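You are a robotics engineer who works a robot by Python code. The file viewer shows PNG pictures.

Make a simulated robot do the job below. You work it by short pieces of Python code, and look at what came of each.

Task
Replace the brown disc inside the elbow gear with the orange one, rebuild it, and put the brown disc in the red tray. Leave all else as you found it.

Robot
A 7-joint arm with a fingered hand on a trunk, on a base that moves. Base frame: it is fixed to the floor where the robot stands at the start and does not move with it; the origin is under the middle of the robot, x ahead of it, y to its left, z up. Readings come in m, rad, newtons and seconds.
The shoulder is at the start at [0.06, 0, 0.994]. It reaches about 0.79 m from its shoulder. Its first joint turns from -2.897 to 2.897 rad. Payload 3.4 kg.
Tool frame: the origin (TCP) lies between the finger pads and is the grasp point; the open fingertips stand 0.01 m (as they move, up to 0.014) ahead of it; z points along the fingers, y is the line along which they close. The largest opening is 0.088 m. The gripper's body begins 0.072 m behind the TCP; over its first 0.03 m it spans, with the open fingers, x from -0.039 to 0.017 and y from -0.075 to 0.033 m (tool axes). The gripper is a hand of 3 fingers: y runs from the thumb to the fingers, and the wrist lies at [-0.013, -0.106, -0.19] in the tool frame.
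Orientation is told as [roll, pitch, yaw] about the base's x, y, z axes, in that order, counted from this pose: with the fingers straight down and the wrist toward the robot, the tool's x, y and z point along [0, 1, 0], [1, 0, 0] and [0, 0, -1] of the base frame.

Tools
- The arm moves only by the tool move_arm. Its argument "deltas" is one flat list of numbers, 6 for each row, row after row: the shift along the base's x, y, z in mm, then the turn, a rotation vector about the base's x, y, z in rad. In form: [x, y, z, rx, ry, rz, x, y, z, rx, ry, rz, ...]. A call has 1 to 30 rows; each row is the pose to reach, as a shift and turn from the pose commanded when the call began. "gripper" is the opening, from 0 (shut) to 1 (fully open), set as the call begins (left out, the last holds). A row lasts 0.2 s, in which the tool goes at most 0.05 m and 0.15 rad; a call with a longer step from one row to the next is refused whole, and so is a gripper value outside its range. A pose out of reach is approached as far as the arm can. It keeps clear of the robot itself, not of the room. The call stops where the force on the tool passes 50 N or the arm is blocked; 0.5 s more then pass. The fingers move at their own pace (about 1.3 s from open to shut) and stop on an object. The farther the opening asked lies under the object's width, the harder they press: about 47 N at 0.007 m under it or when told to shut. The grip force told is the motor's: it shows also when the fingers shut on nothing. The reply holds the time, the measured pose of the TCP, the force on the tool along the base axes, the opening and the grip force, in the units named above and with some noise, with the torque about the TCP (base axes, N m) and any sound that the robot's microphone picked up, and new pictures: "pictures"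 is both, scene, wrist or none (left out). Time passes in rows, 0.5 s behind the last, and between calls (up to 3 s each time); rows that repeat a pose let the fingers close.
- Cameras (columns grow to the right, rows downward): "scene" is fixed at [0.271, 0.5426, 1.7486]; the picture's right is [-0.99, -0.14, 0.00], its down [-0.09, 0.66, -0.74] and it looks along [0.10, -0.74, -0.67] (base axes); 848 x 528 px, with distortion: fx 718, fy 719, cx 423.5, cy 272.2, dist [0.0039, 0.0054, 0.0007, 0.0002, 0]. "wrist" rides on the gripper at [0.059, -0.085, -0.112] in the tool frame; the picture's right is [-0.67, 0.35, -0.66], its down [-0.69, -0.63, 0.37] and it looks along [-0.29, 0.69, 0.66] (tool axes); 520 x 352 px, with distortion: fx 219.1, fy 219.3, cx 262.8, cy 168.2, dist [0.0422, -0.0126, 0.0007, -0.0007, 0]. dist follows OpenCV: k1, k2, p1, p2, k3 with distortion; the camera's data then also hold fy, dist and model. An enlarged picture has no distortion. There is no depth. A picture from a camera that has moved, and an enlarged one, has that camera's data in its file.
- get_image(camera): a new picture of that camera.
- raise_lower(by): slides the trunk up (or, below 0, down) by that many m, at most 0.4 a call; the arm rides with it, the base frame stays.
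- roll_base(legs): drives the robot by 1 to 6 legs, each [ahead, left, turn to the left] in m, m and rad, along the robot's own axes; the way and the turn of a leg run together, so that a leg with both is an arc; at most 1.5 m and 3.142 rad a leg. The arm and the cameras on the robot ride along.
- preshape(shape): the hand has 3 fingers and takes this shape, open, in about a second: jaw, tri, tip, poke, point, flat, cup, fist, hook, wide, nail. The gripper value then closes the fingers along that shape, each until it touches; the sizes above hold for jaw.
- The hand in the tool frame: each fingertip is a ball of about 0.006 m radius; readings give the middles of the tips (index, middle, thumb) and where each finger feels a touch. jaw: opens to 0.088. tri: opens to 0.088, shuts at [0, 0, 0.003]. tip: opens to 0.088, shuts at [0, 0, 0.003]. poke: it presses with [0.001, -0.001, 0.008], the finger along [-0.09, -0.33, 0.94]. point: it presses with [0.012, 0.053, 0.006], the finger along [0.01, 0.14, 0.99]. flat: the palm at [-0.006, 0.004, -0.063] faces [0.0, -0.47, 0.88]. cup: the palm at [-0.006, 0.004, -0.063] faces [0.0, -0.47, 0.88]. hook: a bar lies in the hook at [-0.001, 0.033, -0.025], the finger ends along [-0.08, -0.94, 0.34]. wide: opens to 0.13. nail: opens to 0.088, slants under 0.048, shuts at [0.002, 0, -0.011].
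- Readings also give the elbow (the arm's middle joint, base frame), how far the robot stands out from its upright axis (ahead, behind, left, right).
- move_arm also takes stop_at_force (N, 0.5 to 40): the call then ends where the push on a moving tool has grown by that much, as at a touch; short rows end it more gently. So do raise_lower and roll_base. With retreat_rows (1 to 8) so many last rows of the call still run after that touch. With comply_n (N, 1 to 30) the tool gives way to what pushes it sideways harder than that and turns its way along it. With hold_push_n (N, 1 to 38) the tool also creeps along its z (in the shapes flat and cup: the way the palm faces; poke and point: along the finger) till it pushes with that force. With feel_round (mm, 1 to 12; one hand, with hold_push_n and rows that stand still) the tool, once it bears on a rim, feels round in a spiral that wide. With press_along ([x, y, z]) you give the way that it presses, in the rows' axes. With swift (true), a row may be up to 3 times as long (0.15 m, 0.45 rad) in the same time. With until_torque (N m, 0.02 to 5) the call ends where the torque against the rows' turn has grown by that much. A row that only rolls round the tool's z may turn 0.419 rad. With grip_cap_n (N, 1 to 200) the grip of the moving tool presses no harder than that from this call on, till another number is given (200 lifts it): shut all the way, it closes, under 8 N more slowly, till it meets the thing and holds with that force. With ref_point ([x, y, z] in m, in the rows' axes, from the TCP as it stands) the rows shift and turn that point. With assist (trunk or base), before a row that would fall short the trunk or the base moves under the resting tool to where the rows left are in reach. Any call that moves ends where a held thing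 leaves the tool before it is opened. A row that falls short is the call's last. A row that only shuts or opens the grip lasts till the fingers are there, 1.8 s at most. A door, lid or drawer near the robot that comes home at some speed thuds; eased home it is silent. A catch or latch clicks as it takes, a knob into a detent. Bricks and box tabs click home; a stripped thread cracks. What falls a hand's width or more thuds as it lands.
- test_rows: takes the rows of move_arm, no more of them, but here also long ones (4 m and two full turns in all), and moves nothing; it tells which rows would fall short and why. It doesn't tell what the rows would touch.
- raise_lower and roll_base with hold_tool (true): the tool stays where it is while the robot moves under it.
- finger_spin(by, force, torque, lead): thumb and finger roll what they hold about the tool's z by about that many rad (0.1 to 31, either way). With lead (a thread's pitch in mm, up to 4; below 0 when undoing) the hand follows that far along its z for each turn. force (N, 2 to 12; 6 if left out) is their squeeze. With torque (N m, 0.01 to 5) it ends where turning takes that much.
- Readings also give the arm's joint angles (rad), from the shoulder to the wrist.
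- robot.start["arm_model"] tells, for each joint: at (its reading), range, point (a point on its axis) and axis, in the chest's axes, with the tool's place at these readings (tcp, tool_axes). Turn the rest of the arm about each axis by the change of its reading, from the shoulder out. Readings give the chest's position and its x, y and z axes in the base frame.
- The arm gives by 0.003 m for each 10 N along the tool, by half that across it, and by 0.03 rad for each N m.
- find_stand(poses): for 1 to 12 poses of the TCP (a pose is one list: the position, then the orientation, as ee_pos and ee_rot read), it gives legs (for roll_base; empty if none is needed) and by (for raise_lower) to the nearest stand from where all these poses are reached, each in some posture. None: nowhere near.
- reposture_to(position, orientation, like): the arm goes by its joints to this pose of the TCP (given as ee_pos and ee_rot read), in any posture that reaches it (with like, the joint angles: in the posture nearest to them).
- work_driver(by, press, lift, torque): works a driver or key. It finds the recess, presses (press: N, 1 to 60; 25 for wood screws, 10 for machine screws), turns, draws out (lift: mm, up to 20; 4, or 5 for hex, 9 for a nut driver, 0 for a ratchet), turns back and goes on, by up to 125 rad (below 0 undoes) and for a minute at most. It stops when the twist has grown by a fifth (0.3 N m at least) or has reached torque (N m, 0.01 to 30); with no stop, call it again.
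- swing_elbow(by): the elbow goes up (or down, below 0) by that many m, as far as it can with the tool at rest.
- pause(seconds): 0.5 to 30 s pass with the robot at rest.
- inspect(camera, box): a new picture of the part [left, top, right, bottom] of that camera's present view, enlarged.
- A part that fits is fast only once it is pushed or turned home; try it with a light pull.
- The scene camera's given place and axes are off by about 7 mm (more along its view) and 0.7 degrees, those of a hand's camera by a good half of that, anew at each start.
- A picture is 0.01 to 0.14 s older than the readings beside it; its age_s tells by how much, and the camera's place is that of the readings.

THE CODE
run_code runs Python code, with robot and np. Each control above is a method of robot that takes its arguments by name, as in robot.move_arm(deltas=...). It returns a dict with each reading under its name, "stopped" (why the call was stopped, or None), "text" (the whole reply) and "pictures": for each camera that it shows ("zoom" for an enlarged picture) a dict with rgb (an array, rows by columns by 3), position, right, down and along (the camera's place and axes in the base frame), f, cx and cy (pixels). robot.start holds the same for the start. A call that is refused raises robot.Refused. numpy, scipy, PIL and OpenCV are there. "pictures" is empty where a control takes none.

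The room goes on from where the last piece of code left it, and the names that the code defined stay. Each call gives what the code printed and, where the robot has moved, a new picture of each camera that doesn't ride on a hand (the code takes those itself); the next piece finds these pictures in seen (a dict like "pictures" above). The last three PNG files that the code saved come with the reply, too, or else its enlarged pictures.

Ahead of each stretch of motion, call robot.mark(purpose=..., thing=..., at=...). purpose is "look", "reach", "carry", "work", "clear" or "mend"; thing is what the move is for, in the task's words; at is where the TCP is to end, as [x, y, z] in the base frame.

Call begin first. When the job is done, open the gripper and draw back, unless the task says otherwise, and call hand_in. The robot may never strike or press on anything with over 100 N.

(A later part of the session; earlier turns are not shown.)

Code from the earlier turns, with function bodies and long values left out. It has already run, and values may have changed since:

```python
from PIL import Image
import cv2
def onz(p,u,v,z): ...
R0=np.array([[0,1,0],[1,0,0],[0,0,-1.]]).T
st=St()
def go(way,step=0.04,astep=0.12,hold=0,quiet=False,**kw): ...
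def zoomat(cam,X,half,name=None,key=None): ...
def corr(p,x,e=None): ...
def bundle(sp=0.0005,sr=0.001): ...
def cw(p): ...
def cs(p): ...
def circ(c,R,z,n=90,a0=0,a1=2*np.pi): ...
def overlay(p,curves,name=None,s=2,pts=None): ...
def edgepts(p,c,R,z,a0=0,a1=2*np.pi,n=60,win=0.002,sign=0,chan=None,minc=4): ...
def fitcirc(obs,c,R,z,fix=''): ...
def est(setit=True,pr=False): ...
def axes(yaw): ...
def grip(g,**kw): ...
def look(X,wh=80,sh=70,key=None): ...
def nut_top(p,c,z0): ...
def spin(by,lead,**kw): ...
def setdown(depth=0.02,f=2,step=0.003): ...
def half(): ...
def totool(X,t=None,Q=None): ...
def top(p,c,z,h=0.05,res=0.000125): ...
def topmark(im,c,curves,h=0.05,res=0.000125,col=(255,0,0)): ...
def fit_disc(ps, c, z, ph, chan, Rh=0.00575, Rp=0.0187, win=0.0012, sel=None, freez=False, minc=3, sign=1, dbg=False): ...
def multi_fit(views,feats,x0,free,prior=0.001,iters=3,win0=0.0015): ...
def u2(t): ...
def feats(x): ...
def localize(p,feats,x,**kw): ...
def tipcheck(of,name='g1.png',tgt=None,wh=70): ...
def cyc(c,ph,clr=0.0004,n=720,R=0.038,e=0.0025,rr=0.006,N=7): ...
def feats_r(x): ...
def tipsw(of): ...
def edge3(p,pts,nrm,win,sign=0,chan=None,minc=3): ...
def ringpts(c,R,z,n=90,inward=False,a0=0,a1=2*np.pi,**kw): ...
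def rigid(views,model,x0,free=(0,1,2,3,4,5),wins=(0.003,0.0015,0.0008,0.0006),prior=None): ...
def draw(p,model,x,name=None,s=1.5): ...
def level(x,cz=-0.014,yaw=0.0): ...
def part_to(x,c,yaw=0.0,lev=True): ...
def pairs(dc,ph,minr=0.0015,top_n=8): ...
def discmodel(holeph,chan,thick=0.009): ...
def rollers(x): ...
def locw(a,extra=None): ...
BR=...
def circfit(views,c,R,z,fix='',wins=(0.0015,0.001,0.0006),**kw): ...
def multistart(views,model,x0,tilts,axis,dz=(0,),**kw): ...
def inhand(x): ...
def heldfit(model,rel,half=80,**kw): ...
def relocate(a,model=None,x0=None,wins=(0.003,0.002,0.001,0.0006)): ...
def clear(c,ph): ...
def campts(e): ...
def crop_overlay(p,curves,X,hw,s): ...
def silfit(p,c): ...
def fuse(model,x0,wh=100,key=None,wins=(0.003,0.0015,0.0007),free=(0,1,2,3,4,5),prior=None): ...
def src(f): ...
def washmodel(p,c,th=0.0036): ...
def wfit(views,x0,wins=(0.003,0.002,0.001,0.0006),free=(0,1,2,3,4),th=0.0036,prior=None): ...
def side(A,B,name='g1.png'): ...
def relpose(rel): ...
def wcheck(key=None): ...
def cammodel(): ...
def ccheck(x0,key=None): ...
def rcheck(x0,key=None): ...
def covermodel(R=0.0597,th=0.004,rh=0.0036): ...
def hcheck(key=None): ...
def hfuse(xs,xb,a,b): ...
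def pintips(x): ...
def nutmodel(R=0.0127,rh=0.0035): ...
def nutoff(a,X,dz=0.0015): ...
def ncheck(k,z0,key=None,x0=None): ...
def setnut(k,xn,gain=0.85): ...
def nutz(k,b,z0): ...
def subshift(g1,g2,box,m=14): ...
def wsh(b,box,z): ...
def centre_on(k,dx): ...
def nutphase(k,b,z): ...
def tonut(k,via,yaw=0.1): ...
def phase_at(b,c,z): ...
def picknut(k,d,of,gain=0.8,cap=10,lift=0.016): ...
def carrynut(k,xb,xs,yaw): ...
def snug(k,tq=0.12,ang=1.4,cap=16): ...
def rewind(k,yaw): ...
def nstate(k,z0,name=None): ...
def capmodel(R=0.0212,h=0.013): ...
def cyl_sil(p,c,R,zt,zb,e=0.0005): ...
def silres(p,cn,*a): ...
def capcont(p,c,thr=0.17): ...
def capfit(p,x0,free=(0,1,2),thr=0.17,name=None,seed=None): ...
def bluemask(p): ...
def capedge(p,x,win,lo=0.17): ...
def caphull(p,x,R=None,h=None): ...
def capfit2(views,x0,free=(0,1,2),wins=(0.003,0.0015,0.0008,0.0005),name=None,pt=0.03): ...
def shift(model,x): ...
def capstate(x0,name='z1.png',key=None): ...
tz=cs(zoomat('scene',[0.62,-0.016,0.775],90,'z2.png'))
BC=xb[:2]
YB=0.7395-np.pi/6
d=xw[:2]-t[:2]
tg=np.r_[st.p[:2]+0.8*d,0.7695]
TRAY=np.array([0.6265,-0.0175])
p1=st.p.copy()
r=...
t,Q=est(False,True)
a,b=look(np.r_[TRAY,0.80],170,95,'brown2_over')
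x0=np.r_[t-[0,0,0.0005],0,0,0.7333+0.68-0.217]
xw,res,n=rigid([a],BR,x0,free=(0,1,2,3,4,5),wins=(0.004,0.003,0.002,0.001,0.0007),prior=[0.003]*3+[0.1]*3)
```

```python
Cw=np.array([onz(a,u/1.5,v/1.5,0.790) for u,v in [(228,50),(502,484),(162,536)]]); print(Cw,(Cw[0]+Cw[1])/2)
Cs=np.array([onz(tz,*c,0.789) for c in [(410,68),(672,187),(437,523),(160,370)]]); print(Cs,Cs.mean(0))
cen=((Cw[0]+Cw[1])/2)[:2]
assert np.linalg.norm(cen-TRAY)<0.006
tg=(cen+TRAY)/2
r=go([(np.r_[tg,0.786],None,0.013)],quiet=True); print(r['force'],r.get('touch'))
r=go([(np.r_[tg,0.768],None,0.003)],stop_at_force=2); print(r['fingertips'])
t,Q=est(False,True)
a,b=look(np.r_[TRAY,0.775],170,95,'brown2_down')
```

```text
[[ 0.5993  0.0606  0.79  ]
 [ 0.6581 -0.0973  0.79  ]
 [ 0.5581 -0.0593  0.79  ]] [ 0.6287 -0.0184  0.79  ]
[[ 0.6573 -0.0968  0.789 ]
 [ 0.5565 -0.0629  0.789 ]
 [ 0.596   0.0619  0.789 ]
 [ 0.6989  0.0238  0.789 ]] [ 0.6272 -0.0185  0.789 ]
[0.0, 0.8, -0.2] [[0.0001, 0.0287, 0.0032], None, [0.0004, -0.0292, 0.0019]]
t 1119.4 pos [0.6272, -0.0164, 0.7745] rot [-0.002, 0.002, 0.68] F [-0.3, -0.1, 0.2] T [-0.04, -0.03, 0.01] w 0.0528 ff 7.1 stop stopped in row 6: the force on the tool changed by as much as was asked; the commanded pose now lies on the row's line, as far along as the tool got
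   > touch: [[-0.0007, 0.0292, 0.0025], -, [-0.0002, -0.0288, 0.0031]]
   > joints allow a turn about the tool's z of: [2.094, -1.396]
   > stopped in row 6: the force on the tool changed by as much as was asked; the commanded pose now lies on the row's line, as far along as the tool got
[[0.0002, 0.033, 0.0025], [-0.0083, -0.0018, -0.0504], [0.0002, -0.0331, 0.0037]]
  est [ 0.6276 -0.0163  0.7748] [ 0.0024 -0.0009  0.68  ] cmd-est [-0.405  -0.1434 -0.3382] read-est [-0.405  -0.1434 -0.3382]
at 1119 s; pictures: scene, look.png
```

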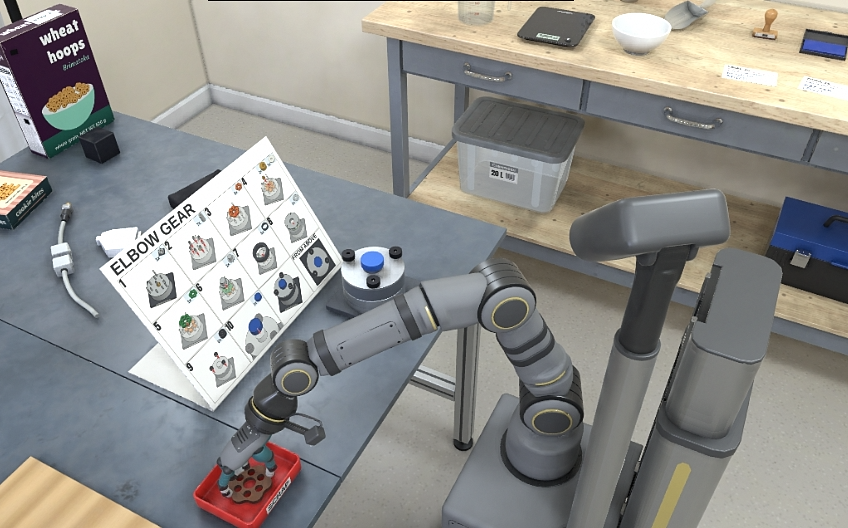

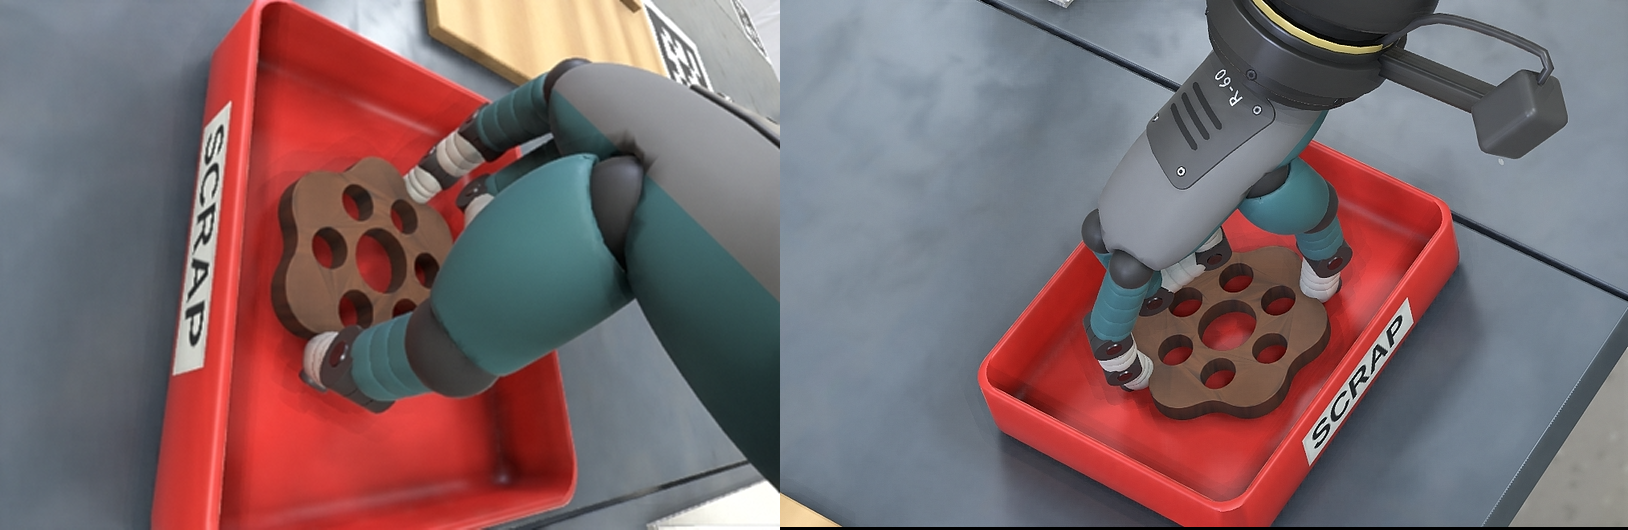

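```python
robot.mark(purpose='clear',thing='brown disc',at=[0.53,-0.06,0.93])
r=go([(st.p,None)],gripper=0.80,hold=1,quiet=True); print(r['force'],r.get('touch'),r['fingertips'],r['grip_width'])
if r['grip_width']>0.065:
    r=go([(st.p+[0,0,0.012],None,0.012),(st.p+[0,0,0.05],None,0.02)],quiet=True); print(r['force'],r.get('touch'),r['grip_width'])
    r=go([(np.array([0.60,-0.028,0.875]),[0,0,0.6],0.035),(np.array([0.53,-0.06,0.93]),[0,0,0.4],0.035)],gripper=1.0)
tz2=cs(zoomat('scene',[0.62,-0.016,0.775],90))
Image.fromarray(np.hstack([tz['rgb'],tz2['rgb']])).save('cmp.png')
```

```text
[0.0, -0.4, -0.6] None [[0.0004, 0.0412, 0.0031], [-0.0082, -0.0026, -0.0406], [0.0006, -0.0417, 0.0025]] 0.0699
[0.1, 1.0, 0.6] None 0.0699
t 1123.5 pos [0.5301, -0.0585, 0.9319] rot [0.005, -0.005, 0.397] F [-0.4, 0.3, 1.3] T [-0.01, 0.03, -0.01] w 0.0814 ff 0.1 stop None
   > joints allow a turn about the tool's z of: [1.396, -1.745]
at 1124 s; pictures: scene, cmp.png
```

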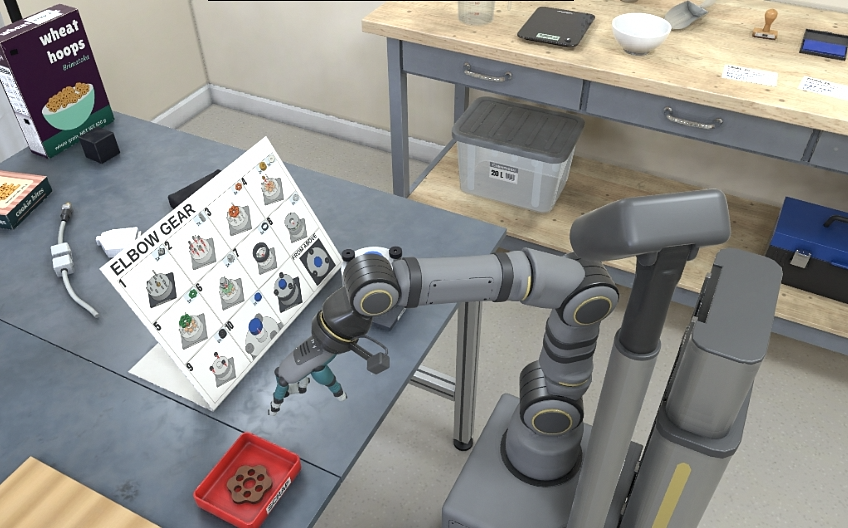

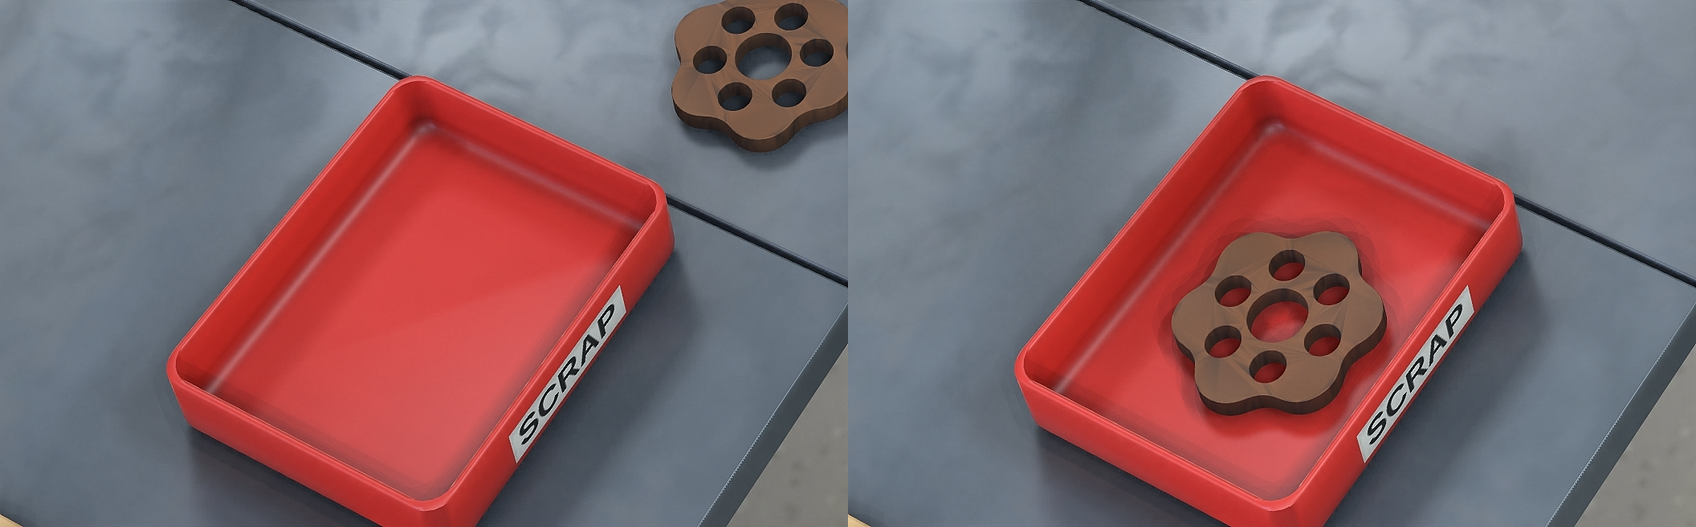

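```python
s0=robot.start['pictures']['scene']['rgb']; s1=robot.get_image(camera='scene')['pictures']['scene']['rgb']
D=np.clip(np.abs(cv2.GaussianBlur(s0,(0,0),1).astype(int)-cv2.GaussianBlur(s1,(0,0),1).astype(int))*3,0,255).astype(np.uint8)
Image.fromarray(np.vstack([np.hstack([s0,s1]),np.hstack([D,np.zeros_like(D)])])).save('cmp.png')
g=robot.inspect(camera='scene',box=[60,130,400,342])['pictures']['zoom']; Image.fromarray(g['rgb']).save('z1.png')
w=robot.get_image(camera='wrist')['pictures']['wrist']; Image.fromarray(w['rgb']).resize((1040,704)).save('z2.png')
```

```text
at 1129 s; pictures: cmp.png, z1.png, z2.png
```

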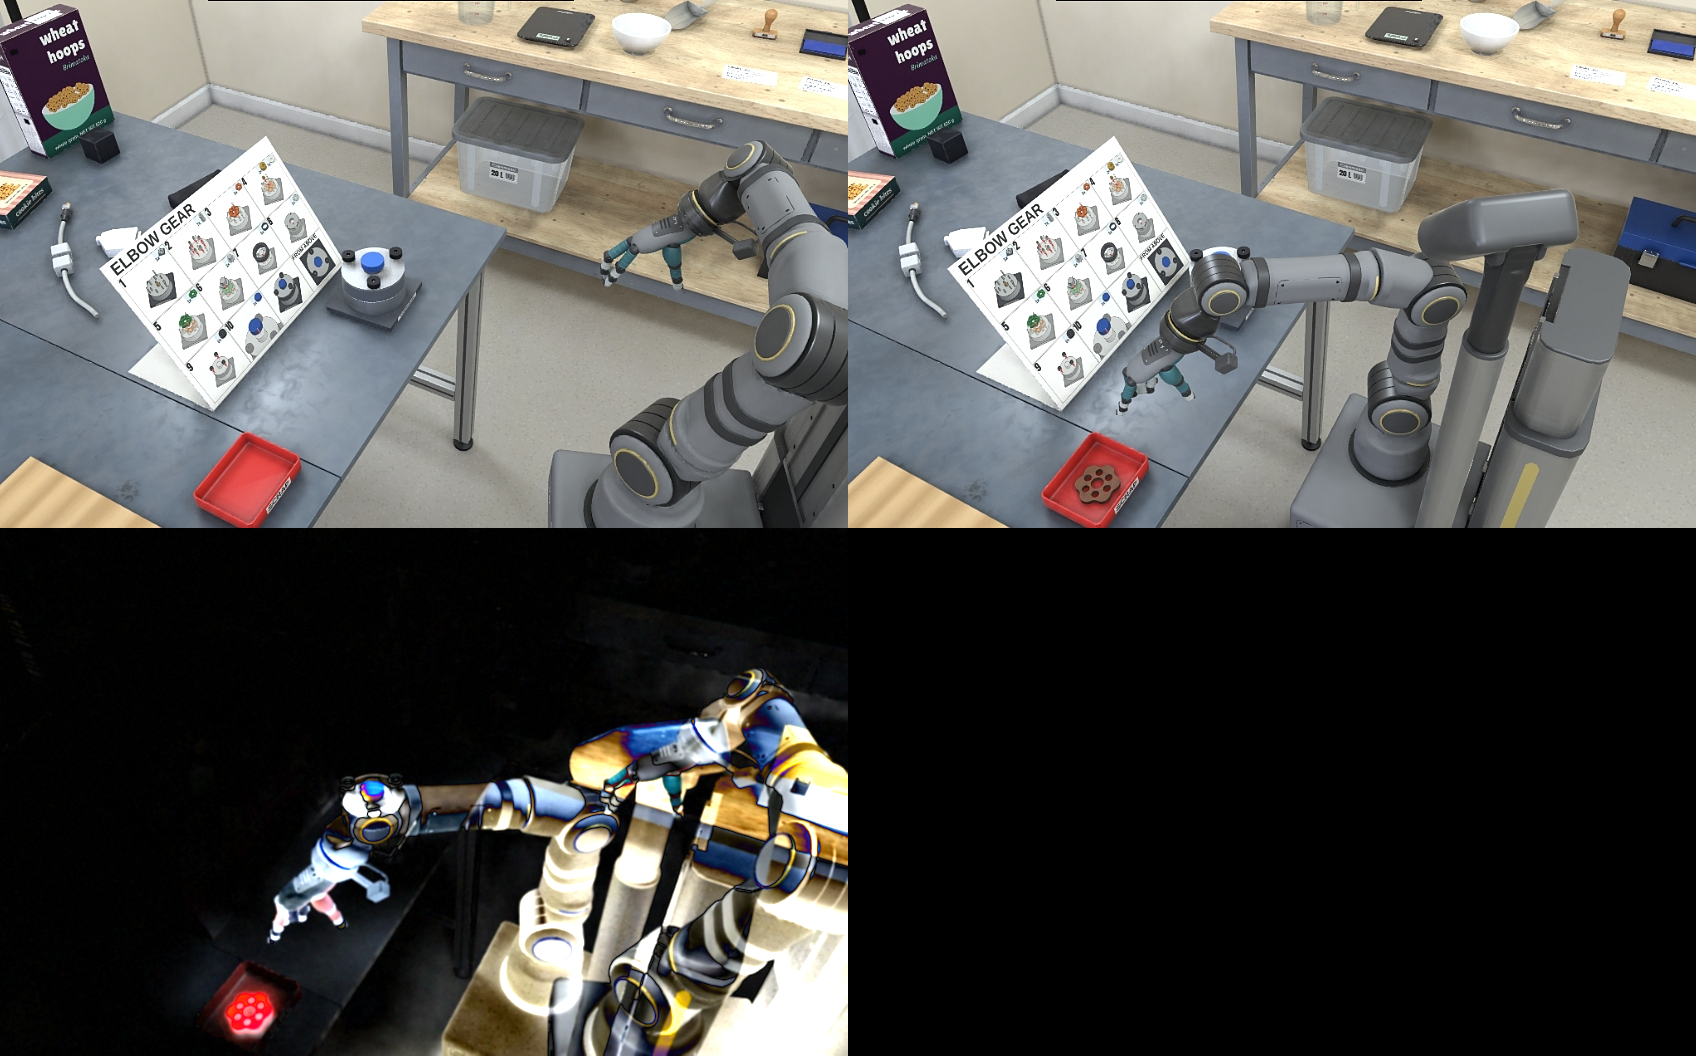

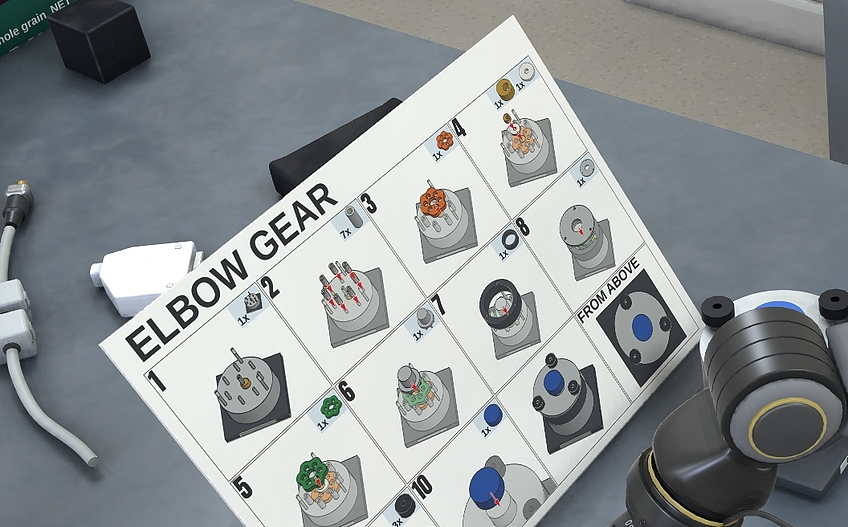

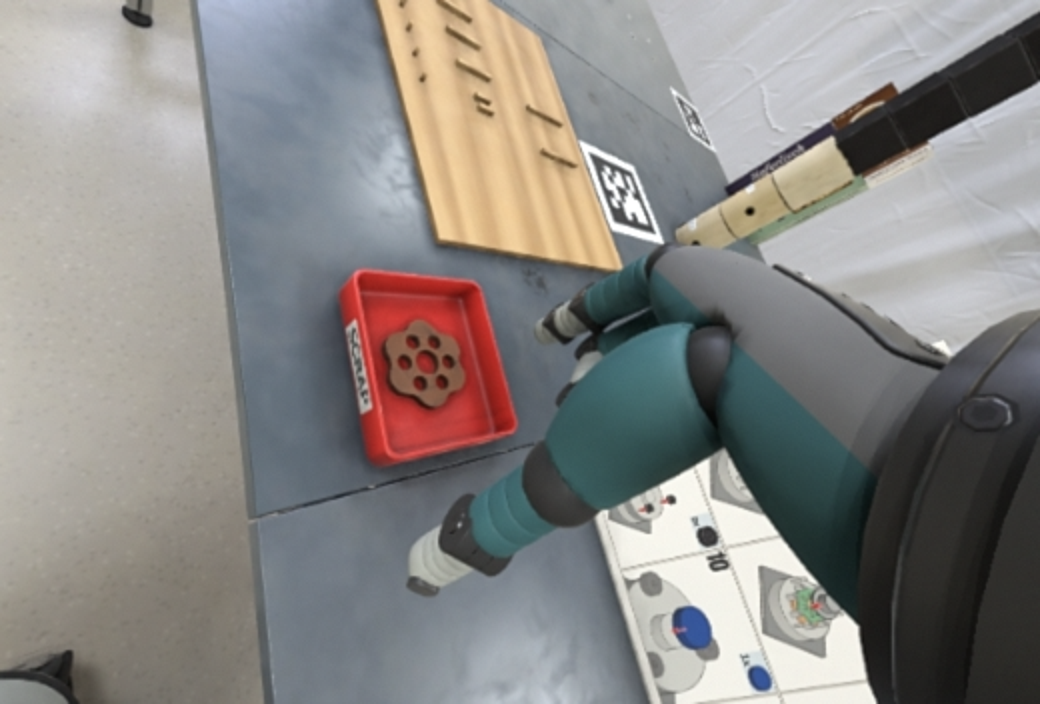

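Request:
hand_in()

```text
Handed in.
```

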